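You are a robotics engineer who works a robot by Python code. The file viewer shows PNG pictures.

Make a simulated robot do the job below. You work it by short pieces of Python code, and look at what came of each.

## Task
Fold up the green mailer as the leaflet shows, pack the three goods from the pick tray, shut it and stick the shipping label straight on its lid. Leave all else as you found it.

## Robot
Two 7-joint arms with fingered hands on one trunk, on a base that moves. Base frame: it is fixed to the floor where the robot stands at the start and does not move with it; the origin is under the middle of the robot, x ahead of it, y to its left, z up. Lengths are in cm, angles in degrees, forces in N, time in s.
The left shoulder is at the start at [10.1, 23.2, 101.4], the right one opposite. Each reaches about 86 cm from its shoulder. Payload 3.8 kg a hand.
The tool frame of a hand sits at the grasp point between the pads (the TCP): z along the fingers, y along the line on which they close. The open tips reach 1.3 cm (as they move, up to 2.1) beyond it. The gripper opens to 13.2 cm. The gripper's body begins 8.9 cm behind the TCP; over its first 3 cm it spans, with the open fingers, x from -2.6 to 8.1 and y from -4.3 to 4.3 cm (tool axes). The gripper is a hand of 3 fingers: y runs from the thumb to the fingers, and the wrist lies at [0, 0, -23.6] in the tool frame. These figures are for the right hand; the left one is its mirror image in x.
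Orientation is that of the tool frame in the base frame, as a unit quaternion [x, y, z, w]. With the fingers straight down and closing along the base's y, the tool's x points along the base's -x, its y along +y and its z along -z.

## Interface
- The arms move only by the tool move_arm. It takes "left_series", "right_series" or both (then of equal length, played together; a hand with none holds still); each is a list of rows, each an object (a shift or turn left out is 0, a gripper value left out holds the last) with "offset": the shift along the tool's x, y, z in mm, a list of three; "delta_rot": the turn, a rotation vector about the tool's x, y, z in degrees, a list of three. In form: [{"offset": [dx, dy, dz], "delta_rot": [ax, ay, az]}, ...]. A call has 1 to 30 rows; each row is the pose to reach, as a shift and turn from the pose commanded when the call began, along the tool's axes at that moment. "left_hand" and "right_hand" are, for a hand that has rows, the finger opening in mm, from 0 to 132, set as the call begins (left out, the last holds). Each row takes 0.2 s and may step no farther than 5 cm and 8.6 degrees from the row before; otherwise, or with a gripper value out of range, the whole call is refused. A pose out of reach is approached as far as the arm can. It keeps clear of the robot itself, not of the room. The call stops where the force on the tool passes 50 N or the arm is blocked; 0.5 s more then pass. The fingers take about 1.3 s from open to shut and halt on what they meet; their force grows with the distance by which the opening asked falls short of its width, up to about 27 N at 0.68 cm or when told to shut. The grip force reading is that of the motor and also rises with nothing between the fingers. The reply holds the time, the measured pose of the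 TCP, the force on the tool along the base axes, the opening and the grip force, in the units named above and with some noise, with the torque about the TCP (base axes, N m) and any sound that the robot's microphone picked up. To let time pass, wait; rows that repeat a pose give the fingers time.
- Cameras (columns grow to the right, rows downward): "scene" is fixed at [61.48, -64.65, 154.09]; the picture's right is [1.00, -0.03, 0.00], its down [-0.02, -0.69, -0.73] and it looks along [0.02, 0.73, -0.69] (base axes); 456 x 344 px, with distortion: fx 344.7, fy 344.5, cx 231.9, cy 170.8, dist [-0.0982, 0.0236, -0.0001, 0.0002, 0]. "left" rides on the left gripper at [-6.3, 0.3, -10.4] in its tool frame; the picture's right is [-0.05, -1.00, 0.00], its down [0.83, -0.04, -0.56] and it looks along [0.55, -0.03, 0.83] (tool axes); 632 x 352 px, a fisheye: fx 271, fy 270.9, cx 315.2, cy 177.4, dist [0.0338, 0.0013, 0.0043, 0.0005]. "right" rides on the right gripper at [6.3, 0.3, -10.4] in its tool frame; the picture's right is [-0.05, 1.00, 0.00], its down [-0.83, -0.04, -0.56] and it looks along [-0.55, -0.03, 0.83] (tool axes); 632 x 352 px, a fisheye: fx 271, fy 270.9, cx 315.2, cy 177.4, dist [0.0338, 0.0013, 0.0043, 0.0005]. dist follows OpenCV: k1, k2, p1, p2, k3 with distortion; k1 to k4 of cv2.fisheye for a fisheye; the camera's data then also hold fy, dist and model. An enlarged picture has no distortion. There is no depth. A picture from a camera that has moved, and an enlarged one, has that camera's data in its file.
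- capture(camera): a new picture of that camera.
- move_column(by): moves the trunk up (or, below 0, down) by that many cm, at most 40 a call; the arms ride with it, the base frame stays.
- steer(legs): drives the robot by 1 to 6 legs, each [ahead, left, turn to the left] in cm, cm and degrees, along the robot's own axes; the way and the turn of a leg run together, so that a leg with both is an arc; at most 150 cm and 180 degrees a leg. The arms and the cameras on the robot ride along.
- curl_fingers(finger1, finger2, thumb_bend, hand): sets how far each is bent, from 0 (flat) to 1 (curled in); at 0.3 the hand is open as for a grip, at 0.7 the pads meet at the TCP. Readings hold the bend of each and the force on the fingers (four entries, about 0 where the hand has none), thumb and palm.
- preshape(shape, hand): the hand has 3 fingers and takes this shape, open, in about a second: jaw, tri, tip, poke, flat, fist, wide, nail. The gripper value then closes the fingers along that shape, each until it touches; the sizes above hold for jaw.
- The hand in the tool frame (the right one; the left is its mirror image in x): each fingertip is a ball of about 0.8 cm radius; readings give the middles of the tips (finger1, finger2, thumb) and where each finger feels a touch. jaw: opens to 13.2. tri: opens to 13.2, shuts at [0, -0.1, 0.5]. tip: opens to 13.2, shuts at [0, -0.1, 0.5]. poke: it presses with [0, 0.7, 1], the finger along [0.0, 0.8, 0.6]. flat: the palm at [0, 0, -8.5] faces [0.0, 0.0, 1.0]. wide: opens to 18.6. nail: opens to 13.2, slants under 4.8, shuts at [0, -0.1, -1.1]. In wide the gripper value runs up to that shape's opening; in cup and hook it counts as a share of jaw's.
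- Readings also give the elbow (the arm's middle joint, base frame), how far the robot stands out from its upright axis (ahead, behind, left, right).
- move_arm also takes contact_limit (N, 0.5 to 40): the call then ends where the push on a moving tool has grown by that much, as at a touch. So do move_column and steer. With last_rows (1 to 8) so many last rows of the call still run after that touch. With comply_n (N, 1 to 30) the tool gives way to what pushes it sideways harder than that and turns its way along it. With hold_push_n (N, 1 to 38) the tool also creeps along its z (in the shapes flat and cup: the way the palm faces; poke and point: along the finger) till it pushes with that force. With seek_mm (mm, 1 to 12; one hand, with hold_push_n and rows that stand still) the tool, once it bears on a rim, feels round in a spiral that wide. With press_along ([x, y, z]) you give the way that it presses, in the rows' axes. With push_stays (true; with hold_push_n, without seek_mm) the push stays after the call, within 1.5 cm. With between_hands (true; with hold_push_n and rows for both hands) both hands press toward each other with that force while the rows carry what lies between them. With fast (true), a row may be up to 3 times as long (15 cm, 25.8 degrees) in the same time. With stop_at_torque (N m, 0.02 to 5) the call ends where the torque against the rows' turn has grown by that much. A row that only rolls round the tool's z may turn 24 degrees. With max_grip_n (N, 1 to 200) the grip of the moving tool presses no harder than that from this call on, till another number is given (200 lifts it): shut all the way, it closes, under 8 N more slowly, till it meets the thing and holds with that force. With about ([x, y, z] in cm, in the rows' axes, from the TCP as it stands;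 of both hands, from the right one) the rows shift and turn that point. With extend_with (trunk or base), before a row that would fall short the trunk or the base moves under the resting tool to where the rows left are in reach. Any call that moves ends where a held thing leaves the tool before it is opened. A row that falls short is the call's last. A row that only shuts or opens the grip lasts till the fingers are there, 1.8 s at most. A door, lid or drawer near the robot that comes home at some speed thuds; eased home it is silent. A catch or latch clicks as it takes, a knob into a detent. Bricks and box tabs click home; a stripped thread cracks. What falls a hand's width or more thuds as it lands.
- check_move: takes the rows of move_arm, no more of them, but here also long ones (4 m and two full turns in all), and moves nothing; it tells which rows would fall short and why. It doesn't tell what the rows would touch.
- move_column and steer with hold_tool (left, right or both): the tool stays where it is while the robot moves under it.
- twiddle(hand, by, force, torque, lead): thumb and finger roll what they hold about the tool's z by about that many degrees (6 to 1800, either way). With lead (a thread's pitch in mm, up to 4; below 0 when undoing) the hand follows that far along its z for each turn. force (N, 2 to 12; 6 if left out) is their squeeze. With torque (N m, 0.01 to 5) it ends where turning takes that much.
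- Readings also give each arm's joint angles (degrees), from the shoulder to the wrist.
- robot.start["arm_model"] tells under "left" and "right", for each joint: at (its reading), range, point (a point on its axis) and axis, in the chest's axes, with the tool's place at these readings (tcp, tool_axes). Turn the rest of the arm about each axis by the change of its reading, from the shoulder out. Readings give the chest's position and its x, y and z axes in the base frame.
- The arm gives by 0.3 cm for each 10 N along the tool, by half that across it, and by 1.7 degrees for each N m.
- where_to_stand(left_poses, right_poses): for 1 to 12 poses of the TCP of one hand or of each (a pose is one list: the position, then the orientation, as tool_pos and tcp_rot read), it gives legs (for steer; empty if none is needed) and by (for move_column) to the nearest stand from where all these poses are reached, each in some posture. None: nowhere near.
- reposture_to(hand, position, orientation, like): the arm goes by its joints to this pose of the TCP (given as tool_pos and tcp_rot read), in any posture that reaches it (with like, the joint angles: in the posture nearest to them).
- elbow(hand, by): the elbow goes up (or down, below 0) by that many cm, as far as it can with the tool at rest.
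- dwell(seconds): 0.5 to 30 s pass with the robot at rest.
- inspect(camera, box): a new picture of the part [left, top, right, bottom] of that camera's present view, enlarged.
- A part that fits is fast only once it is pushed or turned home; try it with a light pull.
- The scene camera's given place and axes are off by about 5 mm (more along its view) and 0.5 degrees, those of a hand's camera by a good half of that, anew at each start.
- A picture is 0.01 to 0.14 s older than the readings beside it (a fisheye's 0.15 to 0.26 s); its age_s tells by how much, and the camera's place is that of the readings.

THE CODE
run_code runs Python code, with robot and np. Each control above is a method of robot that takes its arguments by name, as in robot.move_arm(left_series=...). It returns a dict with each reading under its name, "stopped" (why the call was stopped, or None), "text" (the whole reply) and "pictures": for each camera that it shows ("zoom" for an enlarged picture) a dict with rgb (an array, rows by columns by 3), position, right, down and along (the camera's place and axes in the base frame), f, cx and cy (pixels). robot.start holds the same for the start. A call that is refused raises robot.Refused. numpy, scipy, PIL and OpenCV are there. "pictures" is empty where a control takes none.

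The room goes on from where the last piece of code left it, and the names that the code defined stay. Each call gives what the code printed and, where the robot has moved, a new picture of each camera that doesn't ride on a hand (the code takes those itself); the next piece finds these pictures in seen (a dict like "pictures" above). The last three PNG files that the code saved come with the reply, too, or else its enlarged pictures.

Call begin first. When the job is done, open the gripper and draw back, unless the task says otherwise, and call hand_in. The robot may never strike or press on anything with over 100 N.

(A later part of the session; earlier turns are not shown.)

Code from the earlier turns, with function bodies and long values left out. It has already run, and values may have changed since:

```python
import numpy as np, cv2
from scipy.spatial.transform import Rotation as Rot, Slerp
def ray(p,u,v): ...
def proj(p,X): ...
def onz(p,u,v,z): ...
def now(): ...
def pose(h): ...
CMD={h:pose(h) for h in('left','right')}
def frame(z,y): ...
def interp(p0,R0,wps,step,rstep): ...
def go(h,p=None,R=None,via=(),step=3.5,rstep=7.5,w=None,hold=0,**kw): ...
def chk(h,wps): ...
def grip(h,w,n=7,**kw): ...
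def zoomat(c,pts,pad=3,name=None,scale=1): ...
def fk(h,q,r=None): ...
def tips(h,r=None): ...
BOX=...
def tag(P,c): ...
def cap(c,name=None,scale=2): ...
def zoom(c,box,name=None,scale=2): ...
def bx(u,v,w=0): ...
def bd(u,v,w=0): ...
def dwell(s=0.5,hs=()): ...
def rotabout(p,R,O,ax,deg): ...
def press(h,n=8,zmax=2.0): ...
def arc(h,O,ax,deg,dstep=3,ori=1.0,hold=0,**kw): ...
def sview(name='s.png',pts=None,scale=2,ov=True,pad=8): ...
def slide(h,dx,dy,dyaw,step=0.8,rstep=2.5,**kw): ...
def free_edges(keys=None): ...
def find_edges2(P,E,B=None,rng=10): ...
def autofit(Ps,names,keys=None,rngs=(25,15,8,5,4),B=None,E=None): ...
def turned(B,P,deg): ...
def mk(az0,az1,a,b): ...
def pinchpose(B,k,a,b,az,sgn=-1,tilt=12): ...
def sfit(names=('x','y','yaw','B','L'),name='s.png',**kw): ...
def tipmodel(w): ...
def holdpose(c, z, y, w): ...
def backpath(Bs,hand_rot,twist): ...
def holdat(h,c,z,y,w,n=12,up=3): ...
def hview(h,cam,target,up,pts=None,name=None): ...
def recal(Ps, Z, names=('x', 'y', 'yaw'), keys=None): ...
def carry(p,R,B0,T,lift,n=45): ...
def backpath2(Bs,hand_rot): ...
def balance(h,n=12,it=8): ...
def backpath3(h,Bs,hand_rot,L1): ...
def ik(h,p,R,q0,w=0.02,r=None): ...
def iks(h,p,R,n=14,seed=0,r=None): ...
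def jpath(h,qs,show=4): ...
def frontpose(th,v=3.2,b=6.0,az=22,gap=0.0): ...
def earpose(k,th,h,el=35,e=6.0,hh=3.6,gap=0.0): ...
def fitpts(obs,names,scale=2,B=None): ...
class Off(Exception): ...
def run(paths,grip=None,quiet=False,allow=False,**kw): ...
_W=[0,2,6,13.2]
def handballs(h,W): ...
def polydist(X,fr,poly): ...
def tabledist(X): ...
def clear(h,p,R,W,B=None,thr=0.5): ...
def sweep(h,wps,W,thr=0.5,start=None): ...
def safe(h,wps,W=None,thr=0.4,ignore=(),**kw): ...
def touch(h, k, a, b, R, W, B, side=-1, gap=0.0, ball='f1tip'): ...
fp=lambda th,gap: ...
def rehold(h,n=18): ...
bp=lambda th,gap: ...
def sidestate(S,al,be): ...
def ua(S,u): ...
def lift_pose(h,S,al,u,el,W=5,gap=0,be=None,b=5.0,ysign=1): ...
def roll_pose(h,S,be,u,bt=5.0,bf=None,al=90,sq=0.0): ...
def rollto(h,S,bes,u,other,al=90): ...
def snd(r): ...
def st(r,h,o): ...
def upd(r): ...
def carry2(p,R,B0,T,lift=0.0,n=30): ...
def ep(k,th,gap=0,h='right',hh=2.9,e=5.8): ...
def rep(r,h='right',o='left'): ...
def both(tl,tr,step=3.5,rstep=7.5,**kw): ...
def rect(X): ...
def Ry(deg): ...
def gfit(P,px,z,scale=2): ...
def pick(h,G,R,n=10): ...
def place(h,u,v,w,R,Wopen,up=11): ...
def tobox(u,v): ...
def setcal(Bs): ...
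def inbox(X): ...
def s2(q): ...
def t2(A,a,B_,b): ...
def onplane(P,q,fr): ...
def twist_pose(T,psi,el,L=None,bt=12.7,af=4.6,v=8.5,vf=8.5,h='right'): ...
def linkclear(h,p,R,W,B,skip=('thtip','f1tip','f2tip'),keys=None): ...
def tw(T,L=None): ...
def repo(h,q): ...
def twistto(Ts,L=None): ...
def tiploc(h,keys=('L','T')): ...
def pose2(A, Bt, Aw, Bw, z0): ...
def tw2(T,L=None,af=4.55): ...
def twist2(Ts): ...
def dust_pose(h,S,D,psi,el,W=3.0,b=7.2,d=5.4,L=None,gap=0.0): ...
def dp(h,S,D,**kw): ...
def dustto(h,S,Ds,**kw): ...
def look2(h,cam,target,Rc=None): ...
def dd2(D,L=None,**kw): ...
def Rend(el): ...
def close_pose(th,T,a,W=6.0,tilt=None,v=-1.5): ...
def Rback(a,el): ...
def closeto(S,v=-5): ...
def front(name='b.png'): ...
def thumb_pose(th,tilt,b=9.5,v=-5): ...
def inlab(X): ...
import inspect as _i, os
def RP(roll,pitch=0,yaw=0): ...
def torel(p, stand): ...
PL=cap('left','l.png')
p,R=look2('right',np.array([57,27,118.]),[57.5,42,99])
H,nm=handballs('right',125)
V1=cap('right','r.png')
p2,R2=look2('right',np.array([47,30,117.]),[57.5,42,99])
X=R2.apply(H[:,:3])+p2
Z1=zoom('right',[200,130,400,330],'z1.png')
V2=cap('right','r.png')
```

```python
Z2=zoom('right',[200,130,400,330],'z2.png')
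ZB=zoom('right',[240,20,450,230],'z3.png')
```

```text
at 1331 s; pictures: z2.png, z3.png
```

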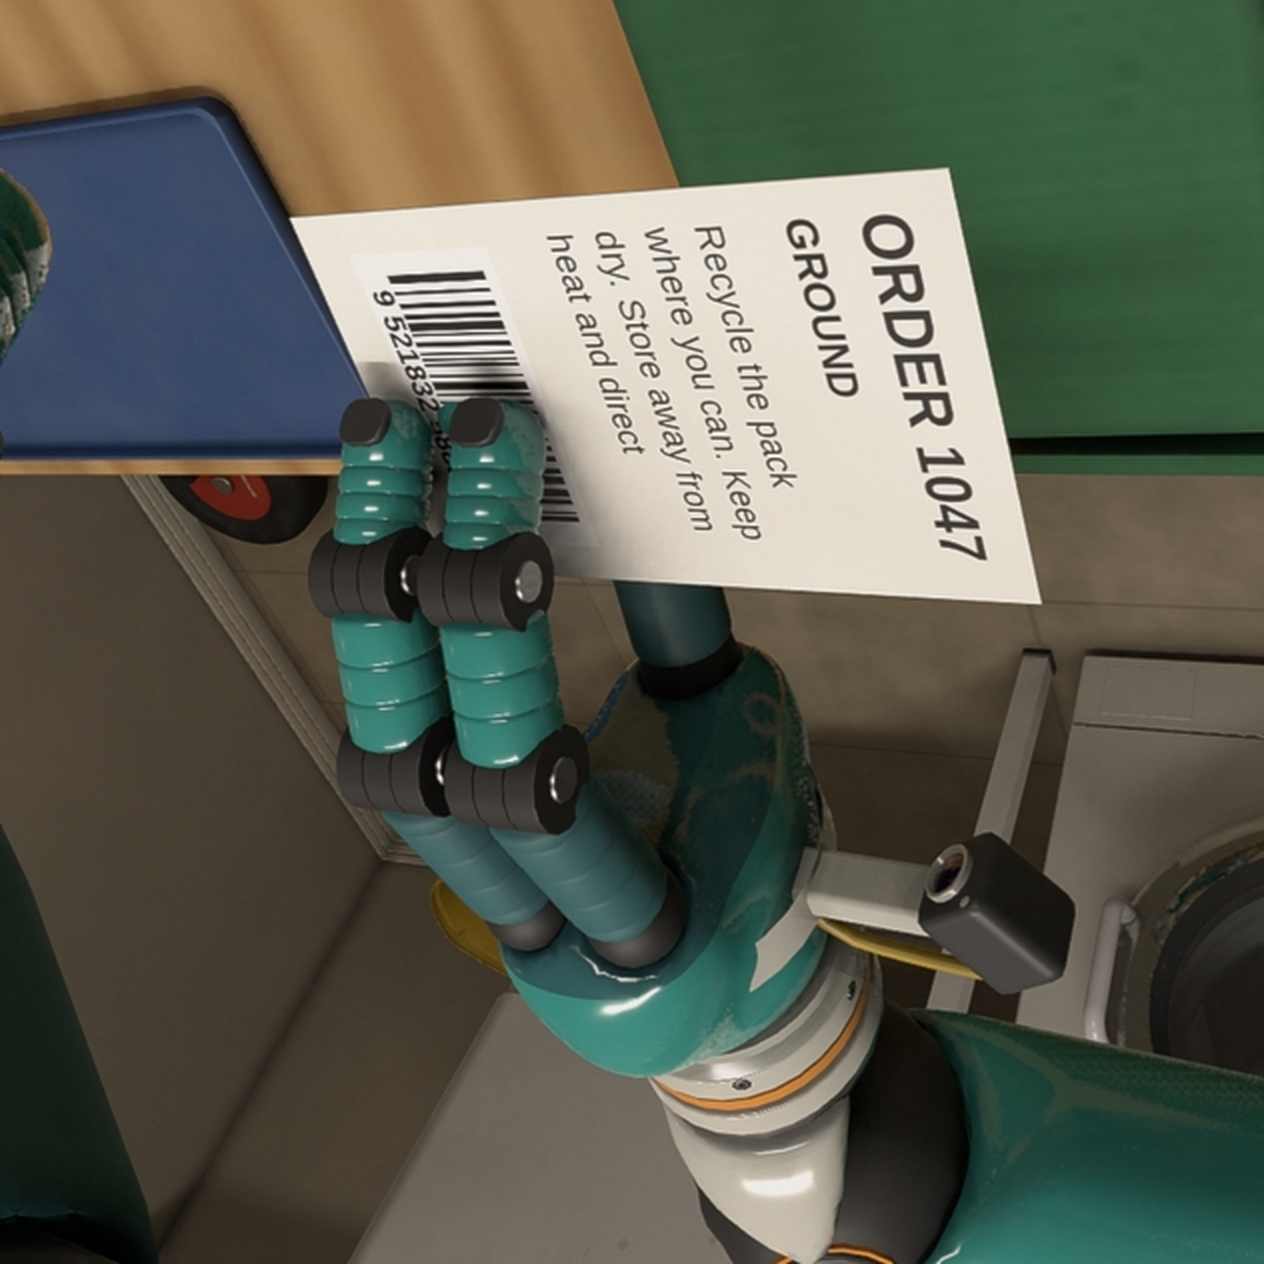

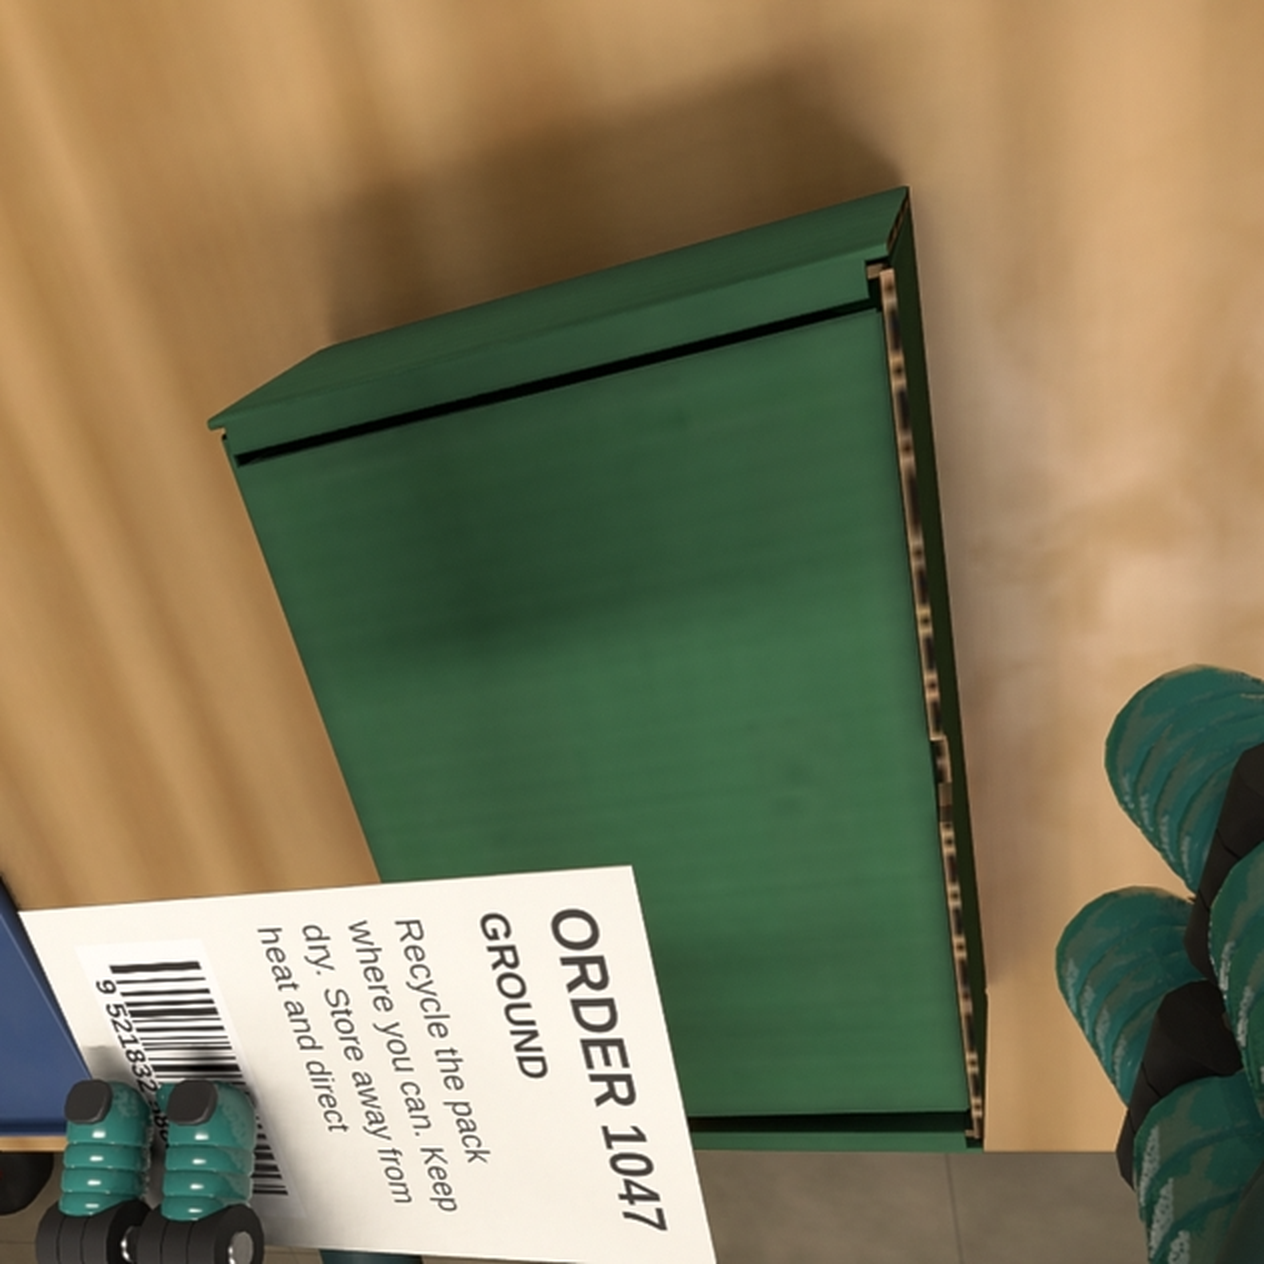

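```python
pL,RL=pose('left')
def intool(X): return RL.inv().apply(np.array(X)-pL)
pairs={'A(bar,far)':((252,192),(290,218)),'B(ord,far)':((1087,176),(948,167)),'C(ord,near)':((1042,584),(1041,604)),'lens':((840,842),(948,873)),'camback':((881,948),(1012,994)),'camback2':((946,920),(1066,975)),'nail1':((324,433),(365,422)),'nail2':((482,430),(477,422))}
LP={}
for k,(a,b_) in pairs.items():
    X,e=t2(Z1,a,Z2,b_); LP[k]=X; print(k,X.round(2),intool(X).round(2),e)
A_,B_,C_=[LP[k] for k in list(pairs)[:3]]
print(np.linalg.norm(A_-B_),np.linalg.norm(B_-C_),np.degrees(np.arccos((A_-B_)@(C_-B_)/np.linalg.norm(A_-B_)/np.linalg.norm(C_-B_))))
# left cam: edges
for px in [(592,100),(640,100),(592,300),(625,250)]:
    o,d=ray(PL,*s2(px)); o=intool(o); d=RL.inv().apply(d)
    print(px,[(z,(o+d*(z-o[2])/d[2]).round(2)) for z in(-3,4.6)])
# lid corners
for k,a,b_ in [('hinge right',(498,130),(556,164)),('front right',(757,118),(788,116))]:
    X,e=t2(V1,a,V2,b_); print(k,X.round(2),e)
for k,px,z in [('hr',(238,467),87.8),('fr',(878,311),87.3),('fl',(968,1110),87.3),('h mid',(381,882),87.8)]:
    print(k,onz(ZB,*s2(px),z).round(2))
```

```text
A(bar,far) [ 64.07  37.9  101.48] [ 1.72 -0.57  4.7 ] [0.09, 0.09]
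B(ord,far) [ 52.6   38.08 101.63] [-9.75 -0.41  4.55] [0.09, 0.09]
C(ord,near) [ 52.72  45.57 102.44] [-9.65  0.42 -2.94] [0.07, 0.07]
lens [ 56.04  53.11 102.44] [ -6.35   0.44 -10.5 ] [0.07, 0.07]
camback [ 55.26  55.88 103.14] [ -7.14   1.15 -13.25] [0.04, 0.04]
camback2 [ 53.98  54.79 103.18] [ -8.41   1.19 -12.17] [0.06, 0.06]
nail1 [ 63.57  41.36 102.7 ] [1.21 0.66 1.24] [0.08, 0.08]
nail2 [ 61.25  41.42 102.69] [-1.1   0.66  1.19] [0.09, 0.09]
11.470472224075092 7.533802292573537 90.05337440776552
(592, 100) [(-3, array([-5.43,  0.57, -3.  ])), (4.6, array([-4.48,  1.01,  4.6 ]))]
(640, 100) [(-3, array([-5.46, -0.05, -3.  ])), (4.6, array([-4.55, -0.26,  4.6 ]))]
(592, 300) [(-3, array([-2.46,  0.49, -3.  ])), (4.6, array([1.58, 0.84, 4.6 ]))]
(625, 250) [(-3, array([-3.31,  0.03, -3.  ])), (4.6, array([-0.15, -0.09,  4.6 ]))]
hinge right [64.68 33.97 87.84] [0.12, 0.12]
front right [50.01 34.15 87.62] [0.23, 0.23]
hr [64.73 34.13 87.8 ]
fr [49.91 34.5  87.3 ]
fl [50.34 55.45 87.3 ]
h mid [65.18 46.04 87.8 ]
at 1331 s; pictures: none, as the robot has not moved
```

```python
LA,LB,LC=[intool(x) for x in (A_,B_,C_)]; LD=LA+LC-LB
e1=(LA-LB)/np.linalg.norm(LA-LB); e2=(LC-LB); e2-=e1*(e2@e1); e2/=np.linalg.norm(e2); e3=np.cross(e1,e2)
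Rlab=Rot.from_matrix(np.c_[e1,e2,e3])  # label axes in tool frame (x: B->A, y: B->C, z: up)
print(Rlab.as_matrix().round(3))
Hl,nml=handballs('left',0); keep=[i for i,n in enumerate(nml) if n!='cam']
camp=np.array([[x,y,z,0.05] for x,z in[(-8.5,-12.2),(-7.1,-13.3),(-7.1,-10.0),(-5.6,-11)] for y in(-0.7,1.3)]+[[-4,-0.7,-12,0.3]])
HH=np.r_[Hl[keep],camp]; NN=[nml[i] for i in keep]+['cam']*len(camp)
Tt=np.array([0,-0.07,0.4])
def labpose(roll,pitch,yaw=0,B0=np.zeros(3)):
    Q=Rot.from_euler('z',yaw,degrees=True)*Rot.from_euler('y',-roll,degrees=True)*Rot.from_euler('x',pitch,degrees=True)
    R=Q*Rlab.inv(); return B0-R.apply(LB),R
for roll in(10,15,20,25,30,35,40):
    for pitch in(0,5,10,15,20,25,30):
        p,R=labpose(roll,pitch); X=R.apply(HH[:,:3])+p; c=X[:,2]-HH[:,3]
        d={}
        for n_,v in zip(NN,c): d[n_[:2]]=min(d.get(n_[:2],99),v)
        T=R.apply(Tt)+p; Cc=R.apply(LC)+p
        ca=(T@Cc)/np.linalg.norm(T)/np.linalg.norm(Cc); az=np.degrees(np.arctan2(T[1],T[0])); el=np.arcsin(T[2]/np.linalg.norm(T))
        psi=az+np.degrees(np.arccos(ca/np.cos(el)))-90
        if min(d['th'],d['ca'],d['bo'],d['wr'])>0 and min(d['th'],d['ca'])<1.6: print(roll,pitch,{k:round(float(v),1) for k,v in d.items() if k in('th','ca','bo','wr')},'C h',Cc[2].round(1),'T h',T[2].round(1),'yaw after',round(psi,1))
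print(BOX)
print(Hl[[i for i,n in enumerate(nml) if n.startswith('th')]].round(1))
```

```text
[[ 1.    0.01  0.01]
 [-0.01  0.11  0.99]
 [ 0.01 -0.99  0.11]]
10 30 {'th': 0.5, 'bo': 4.0, 'wr': 6.5, 'ca': 5.9} C h 3.7 T h 3.8 yaw after -3.6
15 25 {'th': 0.5, 'bo': 3.4, 'wr': 5.5, 'ca': 4.9} C h 3.1 T h 4.3 yaw after -2.6
15 30 {'th': 1.3, 'bo': 4.7, 'wr': 7.2, 'ca': 6.0} C h 3.6 T h 4.6 yaw after -3.7
20 20 {'th': 0.6, 'bo': 2.9, 'wr': 4.5, 'ca': 3.8} C h 2.4 T h 4.7 yaw after -1.7
20 25 {'th': 1.3, 'bo': 4.1, 'wr': 6.2, 'ca': 5.0} C h 3.0 T h 5.0 yaw after -2.7
25 15 {'th': 0.6, 'bo': 2.3, 'wr': 3.5, 'ca': 2.4} C h 1.8 T h 5.1 yaw after -1.0
25 20 {'th': 1.4, 'bo': 3.5, 'wr': 5.1, 'ca': 3.7} C h 2.3 T h 5.4 yaw after -1.8
30 10 {'th': 0.8, 'bo': 1.8, 'wr': 2.6, 'ca': 1.2} C h 1.1 T h 5.5 yaw after -0.4
30 15 {'th': 1.5, 'bo': 3.0, 'wr': 4.1, 'ca': 2.4} C h 1.7 T h 5.8 yaw after -1.0
35 5 {'th': 1.0, 'bo': 1.3, 'wr': 1.5, 'ca': 0.0} C h 0.5 T h 5.9 yaw after -0.1
35 10 {'th': 1.7, 'bo': 2.5, 'wr': 3.2, 'ca': 1.2} C h 1.1 T h 6.2 yaw after -0.4
40 5 {'th': 1.9, 'bo': 2.1, 'wr': 2.2, 'ca': 0.1} C h 0.5 T h 6.5 yaw after -0.1
40 10 {'th': 2.5, 'bo': 3.2, 'wr': 3.7, 'ca': 1.2} C h 1.0 T h 6.8 yaw after -0.5
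{'x': 57.2126797036276, 'y': 45.18152272051538, 'yaw': -181.60530689575305, 'z': 80.1, 'F': 89.5, 'B': 89.5, 'FL': 88, 'FR': 87, 'BL': 86, 'BR': 87, 'SL': 90, 'SR': 90, 'TL': 90.0, 'TR': 90, 'IL': 90.0, 'IR': 90, 'L': 92.5, 'T': 86, 'DL': 94, 'DR': 94, 'pitch': 0, 'roll': 0}
[[-0.  -0.8  0.4  0.9]
 [-0.  -1.4 -0.2  0.9]
 [-0.  -1.9 -0.8  1. ]
 [-0.  -2.4 -1.4  1. ]
 [-0.  -2.8 -2.   1. ]
 [-0.  -3.2 -2.5  1. ]
 [-0.  -3.7 -3.1  1.1]
 [-0.  -4.1 -3.6  1.1]
 [-0.  -4.5 -4.2  1.1]
 [-0.  -4.3 -4.9  1.1]
 [-0.  -4.  -5.6  1.1]
 [-0.  -3.8 -6.3  1.1]
 [-0.  -3.5 -7.1  1.1]
 [-0.  -3.3 -7.8  1.1]
 [-0.  -3.  -8.5  1.1]]
at 1331 s; pictures: none, as the robot has not moved
```

```python
import cv2
Hm=cv2.getPerspectiveTransform(np.float32([(380,465),(984,447),(927,782),(358,805)]),np.float32([(-1,-1),(1,-1),(1,1),(-1,1)]))
q=cv2.perspectiveTransform(np.float32([[(633,505),(826,499),(791,745),(607,752),(411,465),(952,449)]]),Hm)[0]; print(q, q[:4].mean(0))
wd=7.55/(q[1,0]+q[2,0]-q[0,0]-q[3,0])*2; dp=11.45/(q[2,1]+q[3,1]-q[0,1]-q[1,1])*2; print(wd,dp,q[:4].mean(0)*[wd,dp])
# move the label aside/up is not needed; look at the box from lower down on the right
p,R=look2('right',np.array([56,24,110.]),[57.5,44,88],Rc=frame([0,0.1,-1],[-1,0,0])); X=R.apply(H[:,:3])+p; print(p,X.min(0),X.max(0))
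chk('right',[(p,R)])
```

```text
[[-0.15 -0.73]
 [ 0.49 -0.73]
 [ 0.49  0.73]
 [-0.15  0.73]
 [-0.9  -0.99]
 [ 0.89 -0.99]] [ 0.17 -0.  ]
11.702552 7.8241606 [ 1.99 -0.  ]
[ 56.56  31.77 100.66] [49.17 23.71 99.83] [ 64.07  33.26 123.99]
every row is in reach
right fingertips at the last pose, as now bent (base frame): [[49.7, 30.8, 99.8], [49.7, 33.2, 100.0], [63.8, 31.8, 100.4]]
at 1331 s; pictures: scene
```

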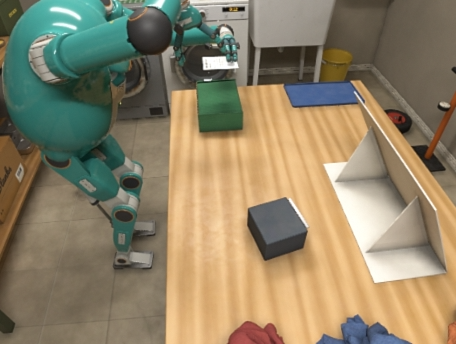

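```python
r=go('right',p,R,via=[([55,31,107],R)])
V3=cap('right','r.png'); Z3=zoom('right',[215,80,415,280],'z3.png')
```

```text
r p [ 56.5   31.91 100.58] z [ 0.02  0.15 -0.99] y [-1.    0.01 -0.02] F [-0.3, -0.4, -0.3] w 12.56 g 0.0
   elb [41.27, 2.61, 121.15] q [102.6, 60.3, -67.4, 104.0, -78.1, 87.1, 65.9]
at 1332 s; pictures: scene, r.png, z3.png
```

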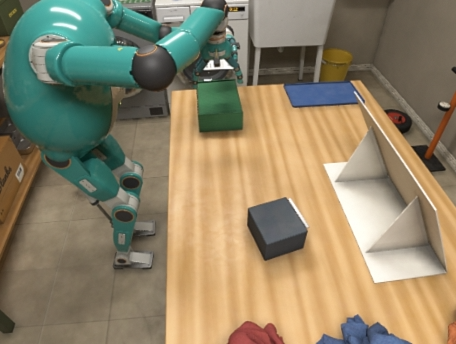

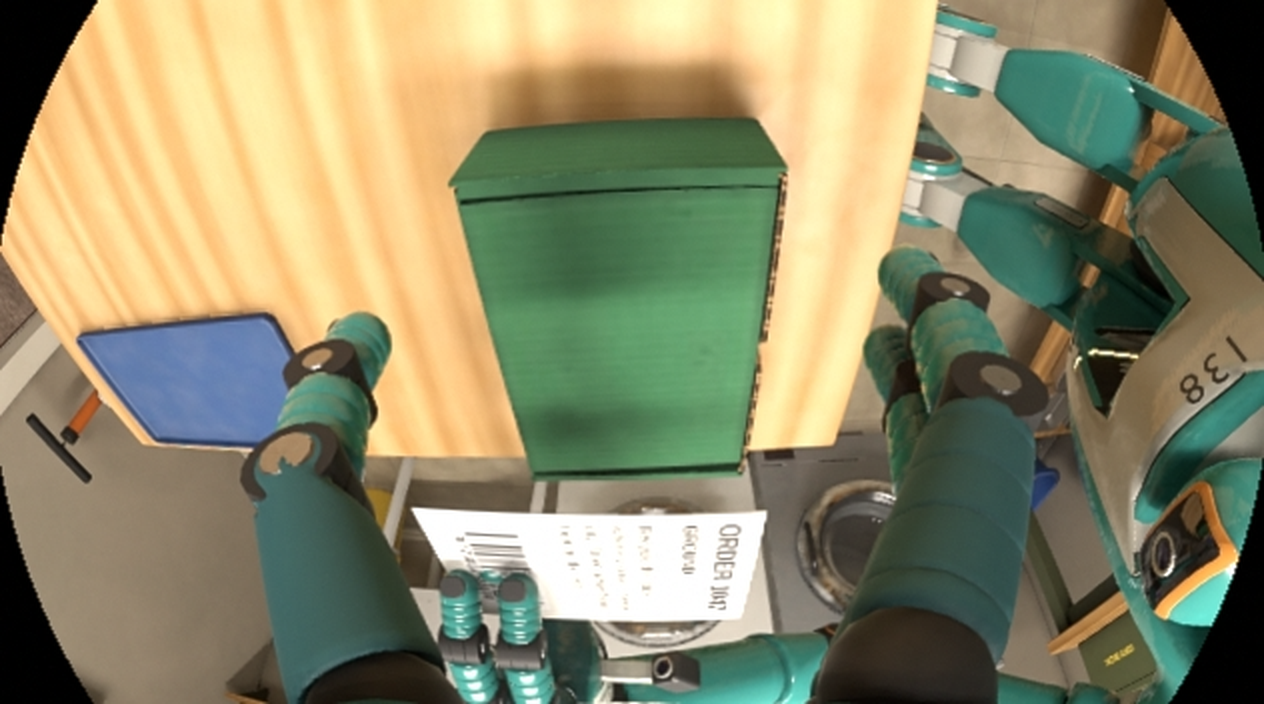

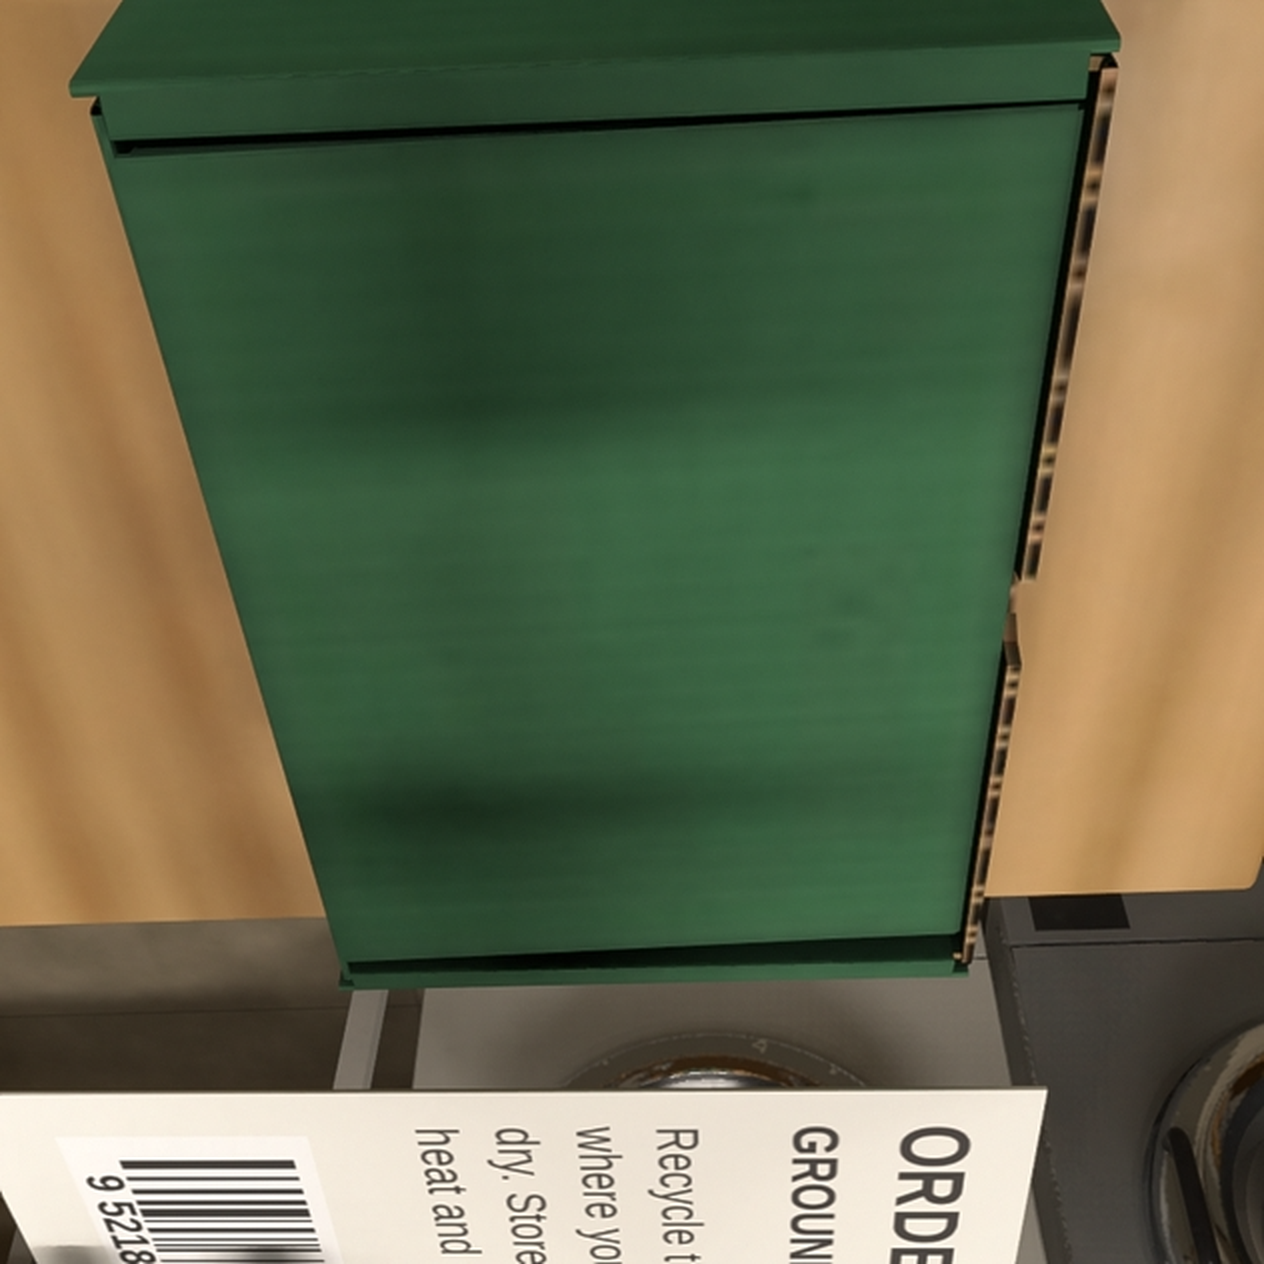

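```python
for k,a,b_ in [('hr',(114,158),(238,467)),('fr',(1080,107),(878,311)),('fl',(958,932),(968,1110)),('side back',(70,90),(208,425)),('side front',(1120,45),(890,250))]:
    X,e=t2(Z3,a,ZB,b_); print(k,X.round(2),e)
K={k:onz(Z3,*s2(px),z) for k,px,z in [('hr',(114,158),87.85),('hl',(348,963),87.85),('fr',(1080,107),87.35),('fl',(958,932),87.35),('sb',(70,90),87.85),('sf',(1120,45),87.85),('sb2',(340,988),87.85),('sf2',(968,977),87.85)]}
for k in K: print(k,K[k].round(2))
def ang(a,b): d=K[b]-K[a]; return round(np.degrees(np.arctan2(d[1],d[0])),2), round(np.linalg.norm(d),2)
print(ang('fr','hr'),ang('fl','hl'),ang('hr','hl'),ang('fr','fl'),ang('sf','sb'),ang('sf2','sb2'))
print(np.mean([K[k] for k in('hr','hl','fr','fl')],0),np.mean([K[k] for k in('sb','sf','sb2','sf2')],0))
```

```text
hr [64.77 34.12 87.56] [0.1, 0.1]
fr [49.89 34.5  86.81] [0.12, 0.12]
fl [50.22 55.51 87.02] [0.2, 0.2]
side back [65.12 33.01 87.58] [0.11, 0.11]
side front [49.5  33.41 87.12] [0.11, 0.11]
hr [64.57 33.91 87.85]
hl [64.85 54.71 87.85]
fr [49.97 34.14 87.35]
fl [50.19 54.8  87.35]
sb [64.91 32.82 87.85]
sf [49.65 33.   87.85]
sb2 [65.24 55.74 87.85]
sf2 [49.93 55.93 87.85]
(np.float64(-0.9), np.float64(14.61)) (np.float64(-0.36), np.float64(14.67)) (np.float64(89.23), np.float64(20.8)) (np.float64(89.4), np.float64(20.66)) (np.float64(-0.68), np.float64(15.26)) (np.float64(-0.74), np.float64(15.31))
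[57.39 44.39 87.6 ] [57.43 44.37 87.85]
at 1332 s; pictures: none, as the robot has not moved
```

```python
B0=np.array([51.62,38.95,87.2]); YW=-0.3
pT,RT=labpose(32,10,YW,B0); print(pT)
r=go('left',pT+[0,0,2.2],RT,via=[(pT+[0,0,7],RT)],step=1.0,rstep=3); print(r['left_finger forces'],r['stopped'])
V4=cap('right','r.png'); Z4=zoom('right',[215,80,415,280],'z3.png')
```

```text
[59.41 43.54 93.05]
l p [59.24 43.62 95.3 ] z [ 0.04 -1.   -0.05] y [-0.54 -0.06  0.84] F [-0.3, -0.1, 0.3] w 0.0 g 5.6
   elb [33.3, 83.14, 92.11] q [44.0, 36.8, -23.8, 93.5, -58.8, 53.2, 75.2]
[2.0, 2.1, 0.0, 0.1, 4.1, 0.0] None
at 1336 s; pictures: scene, r.png, z3.png
```

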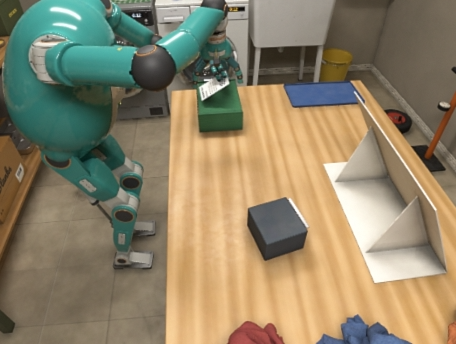

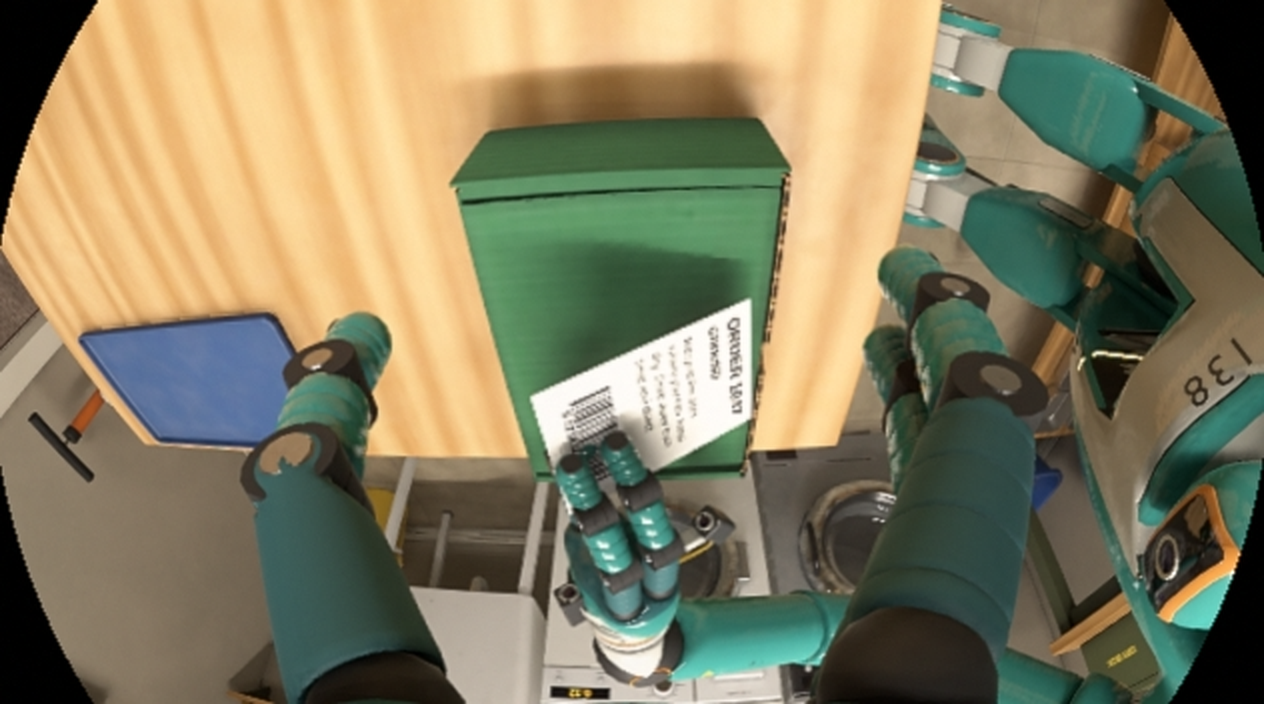

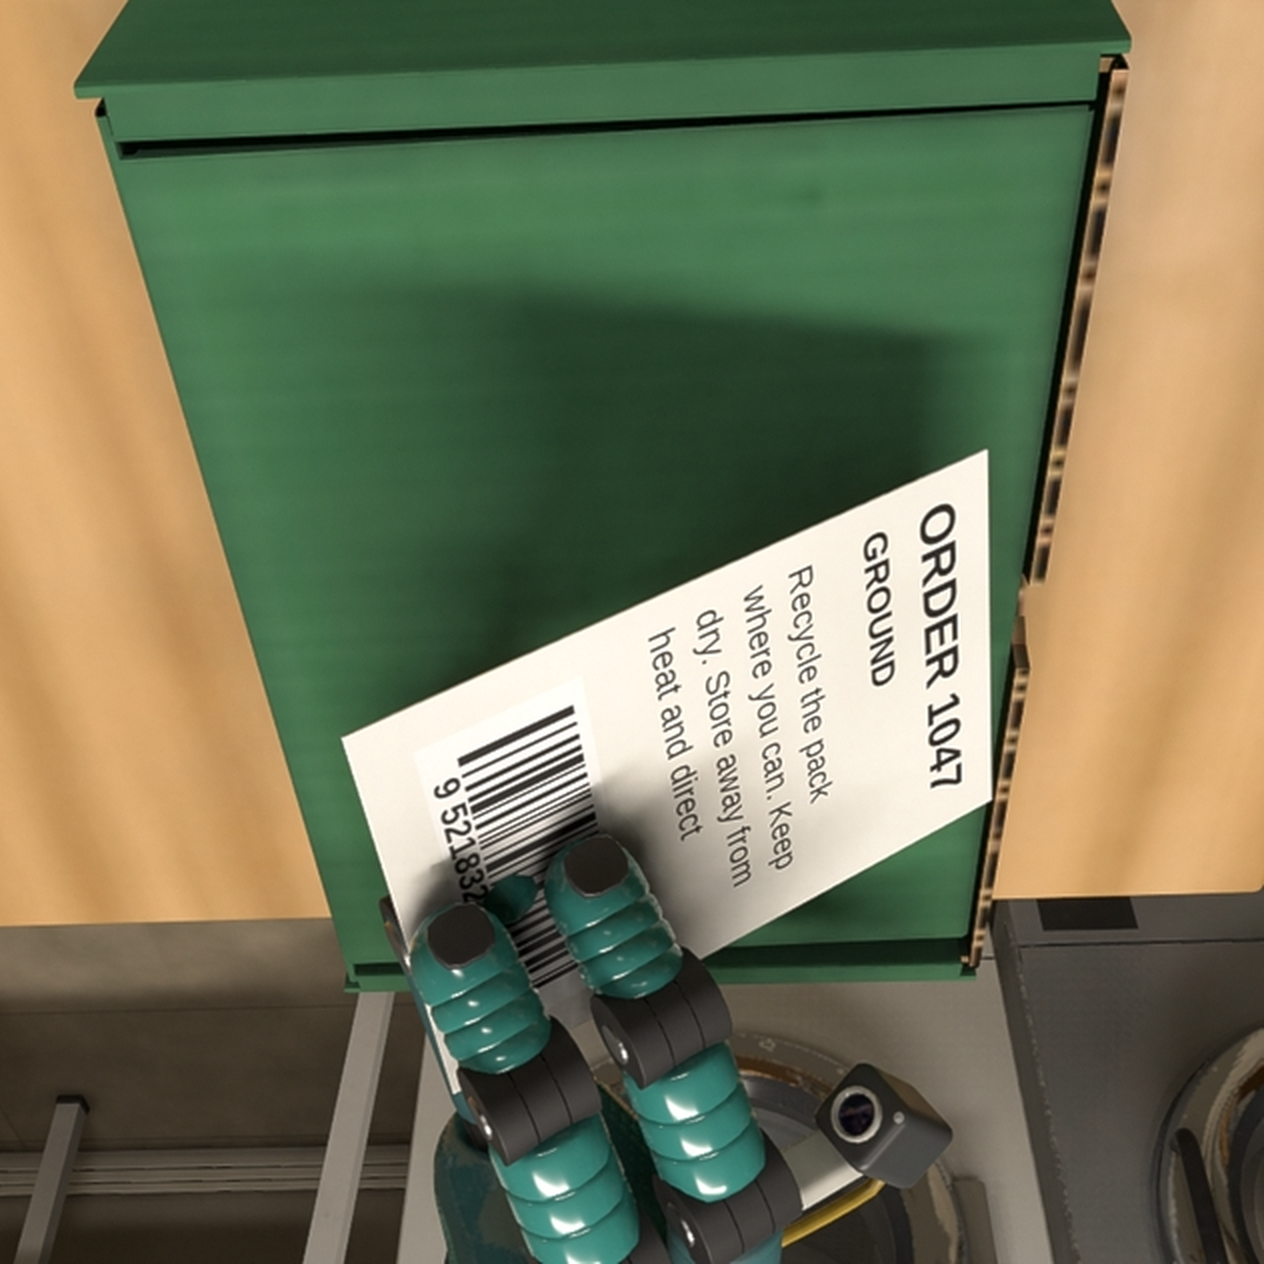

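```python
def labw():
    p,R=pose('left'); return np.array([R.apply(x)+p for x in(LA,LB,LC,LD)])
print(labw().round(2)); print((proj(Z4,labw())*2+0.5).round(0),'seen (342,738),(987,449),(992,799)')
print([onz(Z4,*s2(px),z).round(2) for px,z in [((120,160),87.55),((1090,108),87.05),((966,934),87.05)]])
Hr,nmr=handballs('right',0)
def pinpose(tilt,side,xy,zc):
    z=Rot.from_euler('x',side,degrees=True).apply([np.sin(np.radians(tilt)),0,-np.cos(np.radians(tilt))])
    R=frame(z,[-1,0,0]); return np.array([*xy,zc])-R.apply([0,0.8,0.5]),R
for tilt,side in[(37,0),(40,0),(37,10)]:
    pp,Rp=pinpose(tilt,side,(52.05,42.7),88.35); X=Rp.apply(Hr[:,:3])+pp
    out=[]
    for W in(0,20,40):
        Hh,nn=handballs('left',W); Y=RT.apply(Hh[:,:3])+pT
        D=np.linalg.norm(X[:,None]-Y[None],axis=2)-Hr[:,3][:,None]-Hh[:,3][None]; out.append(round(D.min(),1))
    n=np.array([-np.sin(np.radians(34)),0,np.cos(np.radians(34))]); dl=(X-B0)@n-Hr[:,3]
    print(tilt,side,pp.round(1),'hands',out,{k:round(float(dl[nmr.index(k)]),2) for k in('f1tip','f2tip','thtip')},'low',(X[:,2]-Hr[:,3]).round(1)[:10])
    q,e=ik('right',pp,Rp,now()['right_joint angles']); print(q.round(0),e,fk('right',q)[2][3].round(0))
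```

```text
[[61.17 38.97 95.52]
 [51.42 39.06 89.47]
 [50.78 46.49 90.59]
 [60.53 46.4  96.64]]
[[ 331.  745.]
 [ 984.  454.]
 [ 992.  805.]
 [ 446. 1103.]] seen (342,738),(987,449),(992,799)
[array([64.78, 34.15, 87.55]), array([49.85, 34.39, 87.05]), array([50.06, 55.49, 87.05])]
37 0 [52.4 42.7 89.2] hands [np.float64(1.8), np.float64(1.3), np.float64(1.3)] {'f1tip': -0.17, 'f2tip': -0.17, 'thtip': 0.02} low [87.5 87.4 87.4 87.4 87.7 88.  88.3 88.6 88.9 89.6]
[  95.   35.  -82.  127. -137.   98.  110.] 0.001922874365677602 [ 46.  14. 111.]
40 0 [52.3 42.7 89.2] hands [np.float64(2.1), np.float64(1.4), np.float64(1.4)] {'f1tip': -0.17, 'f2tip': -0.17, 'thtip': 0.1} low [87.5 87.4 87.3 87.3 87.5 87.8 88.1 88.4 88.6 89.3]
[  94.   34.  -83.  128. -141.  100.  111.] 0.0020224569176146056 [ 46.  14. 111.]
37 10 [52.4 42.5 89.2] hands [np.float64(2.3), np.float64(1.6), np.float64(1.6)] {'f1tip': -0.34, 'f2tip': 0.01, 'thtip': 0.01} low [87.3 87.2 87.2 87.2 87.5 87.8 88.1 88.4 88.7 89.4]
[  87.   40.  -77.  131. -143.   93.  110.] 0.002140744152864738 [ 44.  10. 109.]
at 1336 s; pictures: none, as the robot has not moved
```

```python
off=np.array([0.2,-0.1,0])
r=go('left',pT+off+[0,0,0.7],RT,step=0.4,quiet=True); print(labw().round(2)[1:3],r['left_finger forces'])
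for dz in np.arange(0.55,-0.5,-0.12):
    r=go('left',pT+off+[0,0,dz],RT,step=0.4,hold=1,quiet=True); f=r['left_finger forces']
    print(round(dz,2),labw()[1].round(2),f,r['left_force'],r['stopped'])
    if abs(f[0]-f[1])>0.45 or abs(f[4]-4.1)>0.5 or r['stopped']: break
Z5=zoom('right',[215,80,415,280],'z3.png')
```

```text
[[51.79 39.03 87.7 ]
 [51.16 46.45 88.81]] [2.0, 2.1, 0.0, 0.0, 4.0, 0.0]
0.55 [51.7  38.93 87.75] [2.0, 2.0, 0.0, 0.0, 4.0, 0.0] [-0.2, 0.3, 0.0] None
0.43 [51.68 38.92 87.65] [2.0, 2.1, 0.1, 0.0, 4.1, 0.1] [0.8, -0.1, 0.4] None
0.31 [51.66 38.99 87.53] [2.0, 2.1, 0.1, 0.0, 4.1, 0.1] [-0.5, -0.8, -0.8] None
0.19 [51.66 38.9  87.39] [1.9, 2.1, 0.1, 0.1, 4.1, 0.0] [0.0, -0.3, -0.5] None
0.07 [51.68 38.86 87.3 ] [2.1, 2.1, 0.0, 0.0, 4.2, 0.0] [-0.1, 0.0, 0.5] None
-0.05 [51.75 38.83 87.11] [2.3, 1.9, 0.0, 0.1, 4.1, 0.0] [0.2, -0.8, -0.3] None
-0.17 [51.81 38.89 86.99] [2.3, 1.8, 0.0, 0.0, 4.0, 0.0] [-0.2, 0.2, 0.0] None
at 1342 s; pictures: scene, z3.png
```

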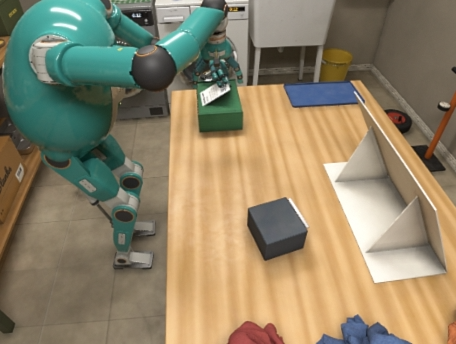

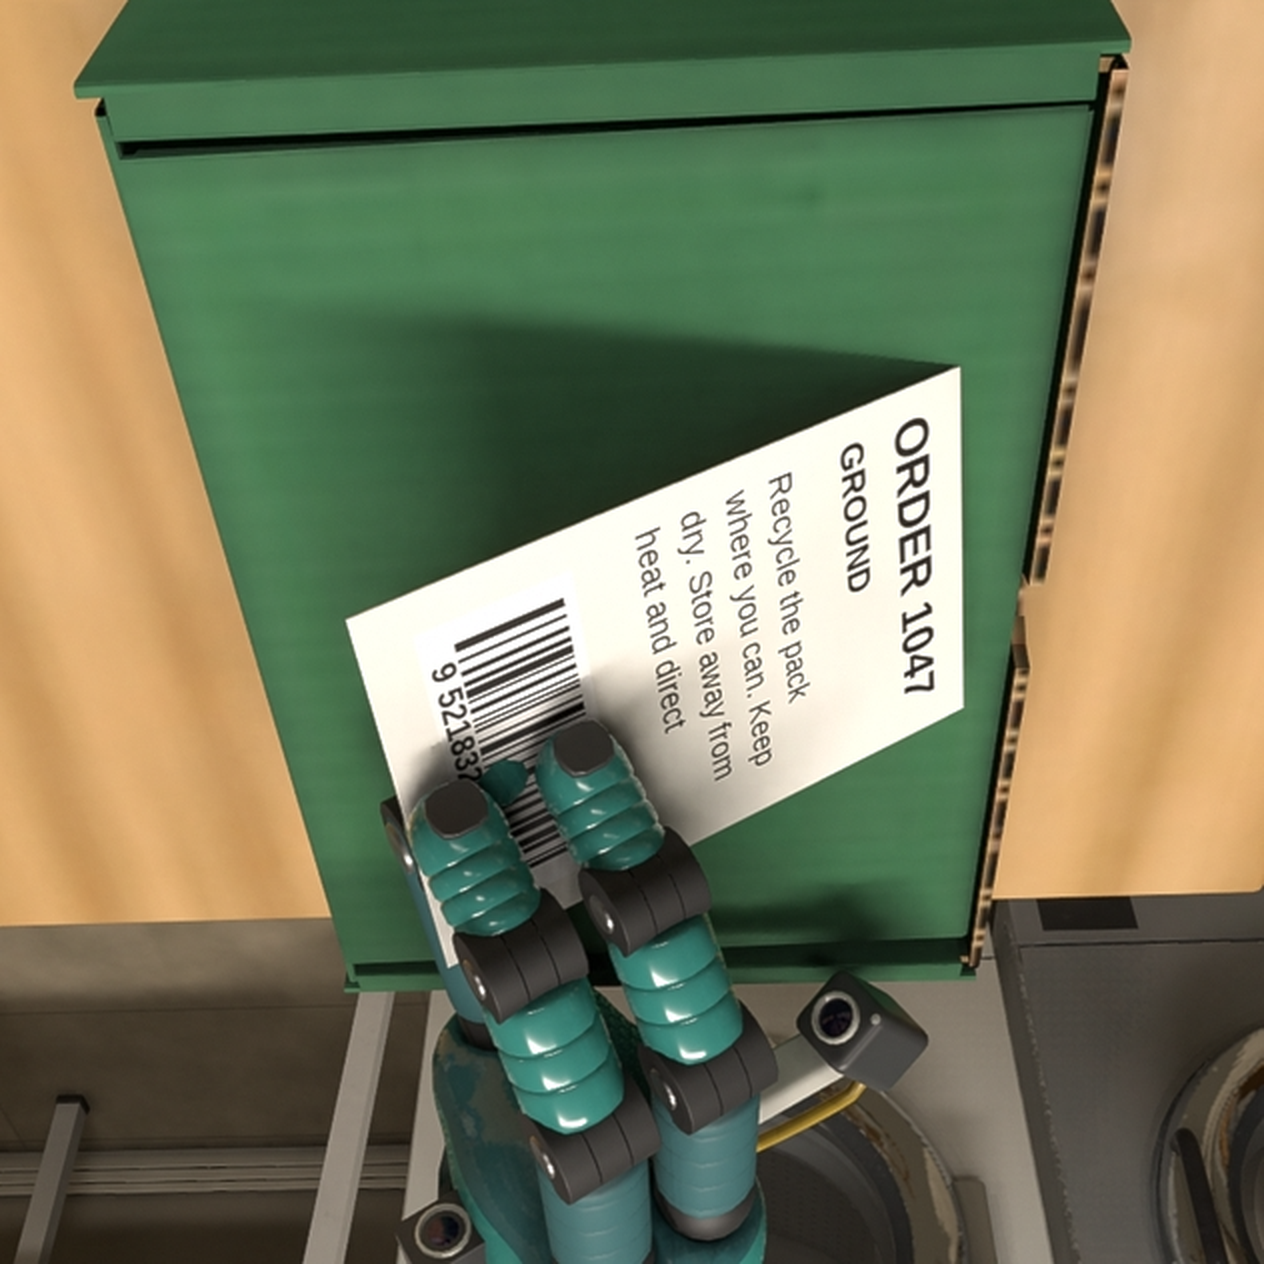

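```python
print(onz(Z5,*s2((960,367)),87.15).round(2))
r=grip('right',45,n=5,quiet=True); tp=np.array(r['right_fingertips']); print(tp)
nl=np.array([-np.sin(np.radians(33)),0,np.cos(np.radians(33))])
Rp=frame([np.sin(np.radians(25)),0,-np.cos(np.radians(25))],[-1,0,0]); PIN=np.array([52.12,42.65,88.31]); pp=PIN-Rp.apply(tp[2])
Hr,nmr=handballs('right',45); pl,Rl=pose('left')
wps=[(pp+nl*5+[0,-8,4],Rp),(pp+nl*5,Rp),(pp+nl*2,Rp),(pp,Rp)]
for W in(0,25):
    Hh,nn=handballs('left',W); Y=Rl.apply(Hh[:,:3])+pl; mins=[]
    for p_,R_ in interp(*CMD['right'],wps,1.5,5):
        X=R_.apply(Hr[:,:3])+p_; D=np.linalg.norm(X[:,None]-Y[None],axis=2)-Hr[:,3][:,None]-Hh[:,3][None]; mins.append(D.min())
    print(np.round(mins,1))
X=Rp.apply(Hr[:,:3])+pp; print(np.c_[X,Hr[:,3],(X-[51.8,42.6,87.15])@nl-Hr[:,3]][[i for i,n in enumerate(nmr) if n[:2] in('th','f1')]].round(1))
chk('right',wps)
```

```text
[51.49 38.93 87.15]
[[ 1.2   3.03  0.5 ]
 [-1.13  3.    0.47]
 [ 0.02 -3.19  0.43]]
[10.9 10.3  9.8  9.4  9.2  9.2  9.1  9.1  7.7  6.4  5.1  4.   3.   2.3  1.8  1.5  1.4  1.2]
[9.5 9.4 8.6 7.8 7.2 6.9 6.5 6.2 4.9 3.7 2.5 1.6 1.1 1.3 1.6 1.9 2.1 2.5]
[[42.6 41.5 83.8  0.9  1.3]
 [42.3 41.5 84.4  0.9  2. ]
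 [42.1 41.5 85.1  1.   2.6]
 [41.9 41.5 85.7  1.   3.2]
 [41.8 41.5 86.4  1.   3.8]
 [41.7 41.5 87.1  1.   4.4]
 [41.6 41.5 87.8  1.1  5. ]
 [41.6 41.5 88.5  1.1  5.6]
 [41.5 41.5 89.2  1.1  6.2]
 [41.7 41.5 90.   1.1  6.8]
 [41.8 41.5 90.7  1.1  7.3]
 [42.  41.5 91.5  1.1  7.9]
 [42.1 41.5 92.2  1.1  8.4]
 [42.3 41.5 93.   1.1  8.9]
 [42.5 41.5 93.8  1.1  9.5]
 [56.  42.7 90.2  0.9 -0.7]
 [55.7 42.7 90.8  0.9  0. ]
 [55.4 42.7 91.4  1.   0.7]
 [55.1 42.7 92.   1.   1.3]
 [54.6 42.7 92.5  1.   2. ]
 [54.  42.7 93.   1.   2.6]
 [53.5 42.7 93.5  1.1  3.3]
 [53.  42.7 94.   1.1  4. ]
 [52.5 42.7 94.5  1.1  4.7]
 [51.8 42.7 94.8  1.1  5.3]
 [51.1 42.7 95.2  1.1  6. ]
 [50.4 42.7 95.5  1.1  6.6]
 [49.7 42.7 95.8  1.1  7.3]
 [49.1 42.7 96.2  1.1  7.9]
 [48.4 42.7 96.5  1.1  8.6]]
every row is in reach
right fingertips at the last pose, as now bent (base frame): [[46.7, 41.5, 85.5], [46.7, 43.9, 85.5], [52.2, 42.7, 88.3]]
at 1344 s; pictures: scene
```

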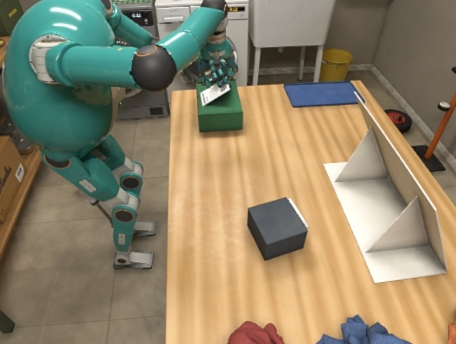

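```python
print(_W)
Hr,nmr=handballs('right',4.5); ok=True
for W in(0,2.5,5):
    Hh,nn=handballs('left',W); Y=Rl.apply(Hh[:,:3])+pl; mins=[]
    for p_,R_ in interp(*CMD['right'],wps,1.5,5):
        X=R_.apply(Hr[:,:3])+p_; D=np.linalg.norm(X[:,None]-Y[None],axis=2)-Hr[:,3][:,None]-Hh[:,3][None]; mins.append(D.min())
    print(np.round(mins,1)); ok&=min(mins)>0.8
X=Rp.apply(Hr[:,:3])+pp; print(np.c_[X,Hr[:,3],(X-[51.8,42.6,87.15])@nl-Hr[:,3]][[i for i,n in enumerate(nmr) if n[:2] in('th',)]].round(1)[:9])
if ok:
    r=go('right',*wps[2],via=wps[:2],step=2,rstep=5); print(tips('right'))
    V6=cap('right','r.png'); L6=cap('left','l.png')
```

```text
[0, 2, 6, 13.2]
[10.6 10.3 10.2 10.   9.9 10.  10.2 10.6  9.5  8.5  7.7  7.   6.4  5.9  5.   4.2  3.6  3.1]
[10.   9.7  9.5  9.3  9.2  9.3  9.6 10.1  9.   8.   7.2  6.4  5.8  5.4  4.5  3.6  3.1  2.7]
[9.5 9.1 9.  8.7 8.6 8.7 8.9 9.4 8.4 7.5 6.7 5.9 5.2 4.8 3.9 3.1 2.7 2.5]
[[52.1 42.7 88.3  0.9 -0. ]
 [52.1 42.7 89.   0.9  0.5]
 [52.1 42.7 89.8  1.   1.1]
 [52.1 42.7 90.5  1.   1.6]
 [52.1 42.7 91.2  1.   2.2]
 [52.1 42.7 91.9  1.   2.7]
 [52.2 42.7 92.6  1.1  3.3]
 [52.2 42.7 93.3  1.1  3.8]
 [52.2 42.7 94.   1.1  4.4]]
r p [48.12 42.8  89.  ] z [ 0.42 -0.   -0.91] y [-0.91 -0.   -0.42] F [0.4, 0.5, -0.4] w 4.53 g 0.1
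   elb [46.82, 14.77, 115.41] q [102.0, 35.8, -83.4, 127.9, -119.7, 91.4, 113.5]
[[45.59 41.59 87.27]
 [45.6  43.92 87.3 ]
 [51.19 42.78 89.96]]
at 1347 s; pictures: scene, r.png, l.png
```

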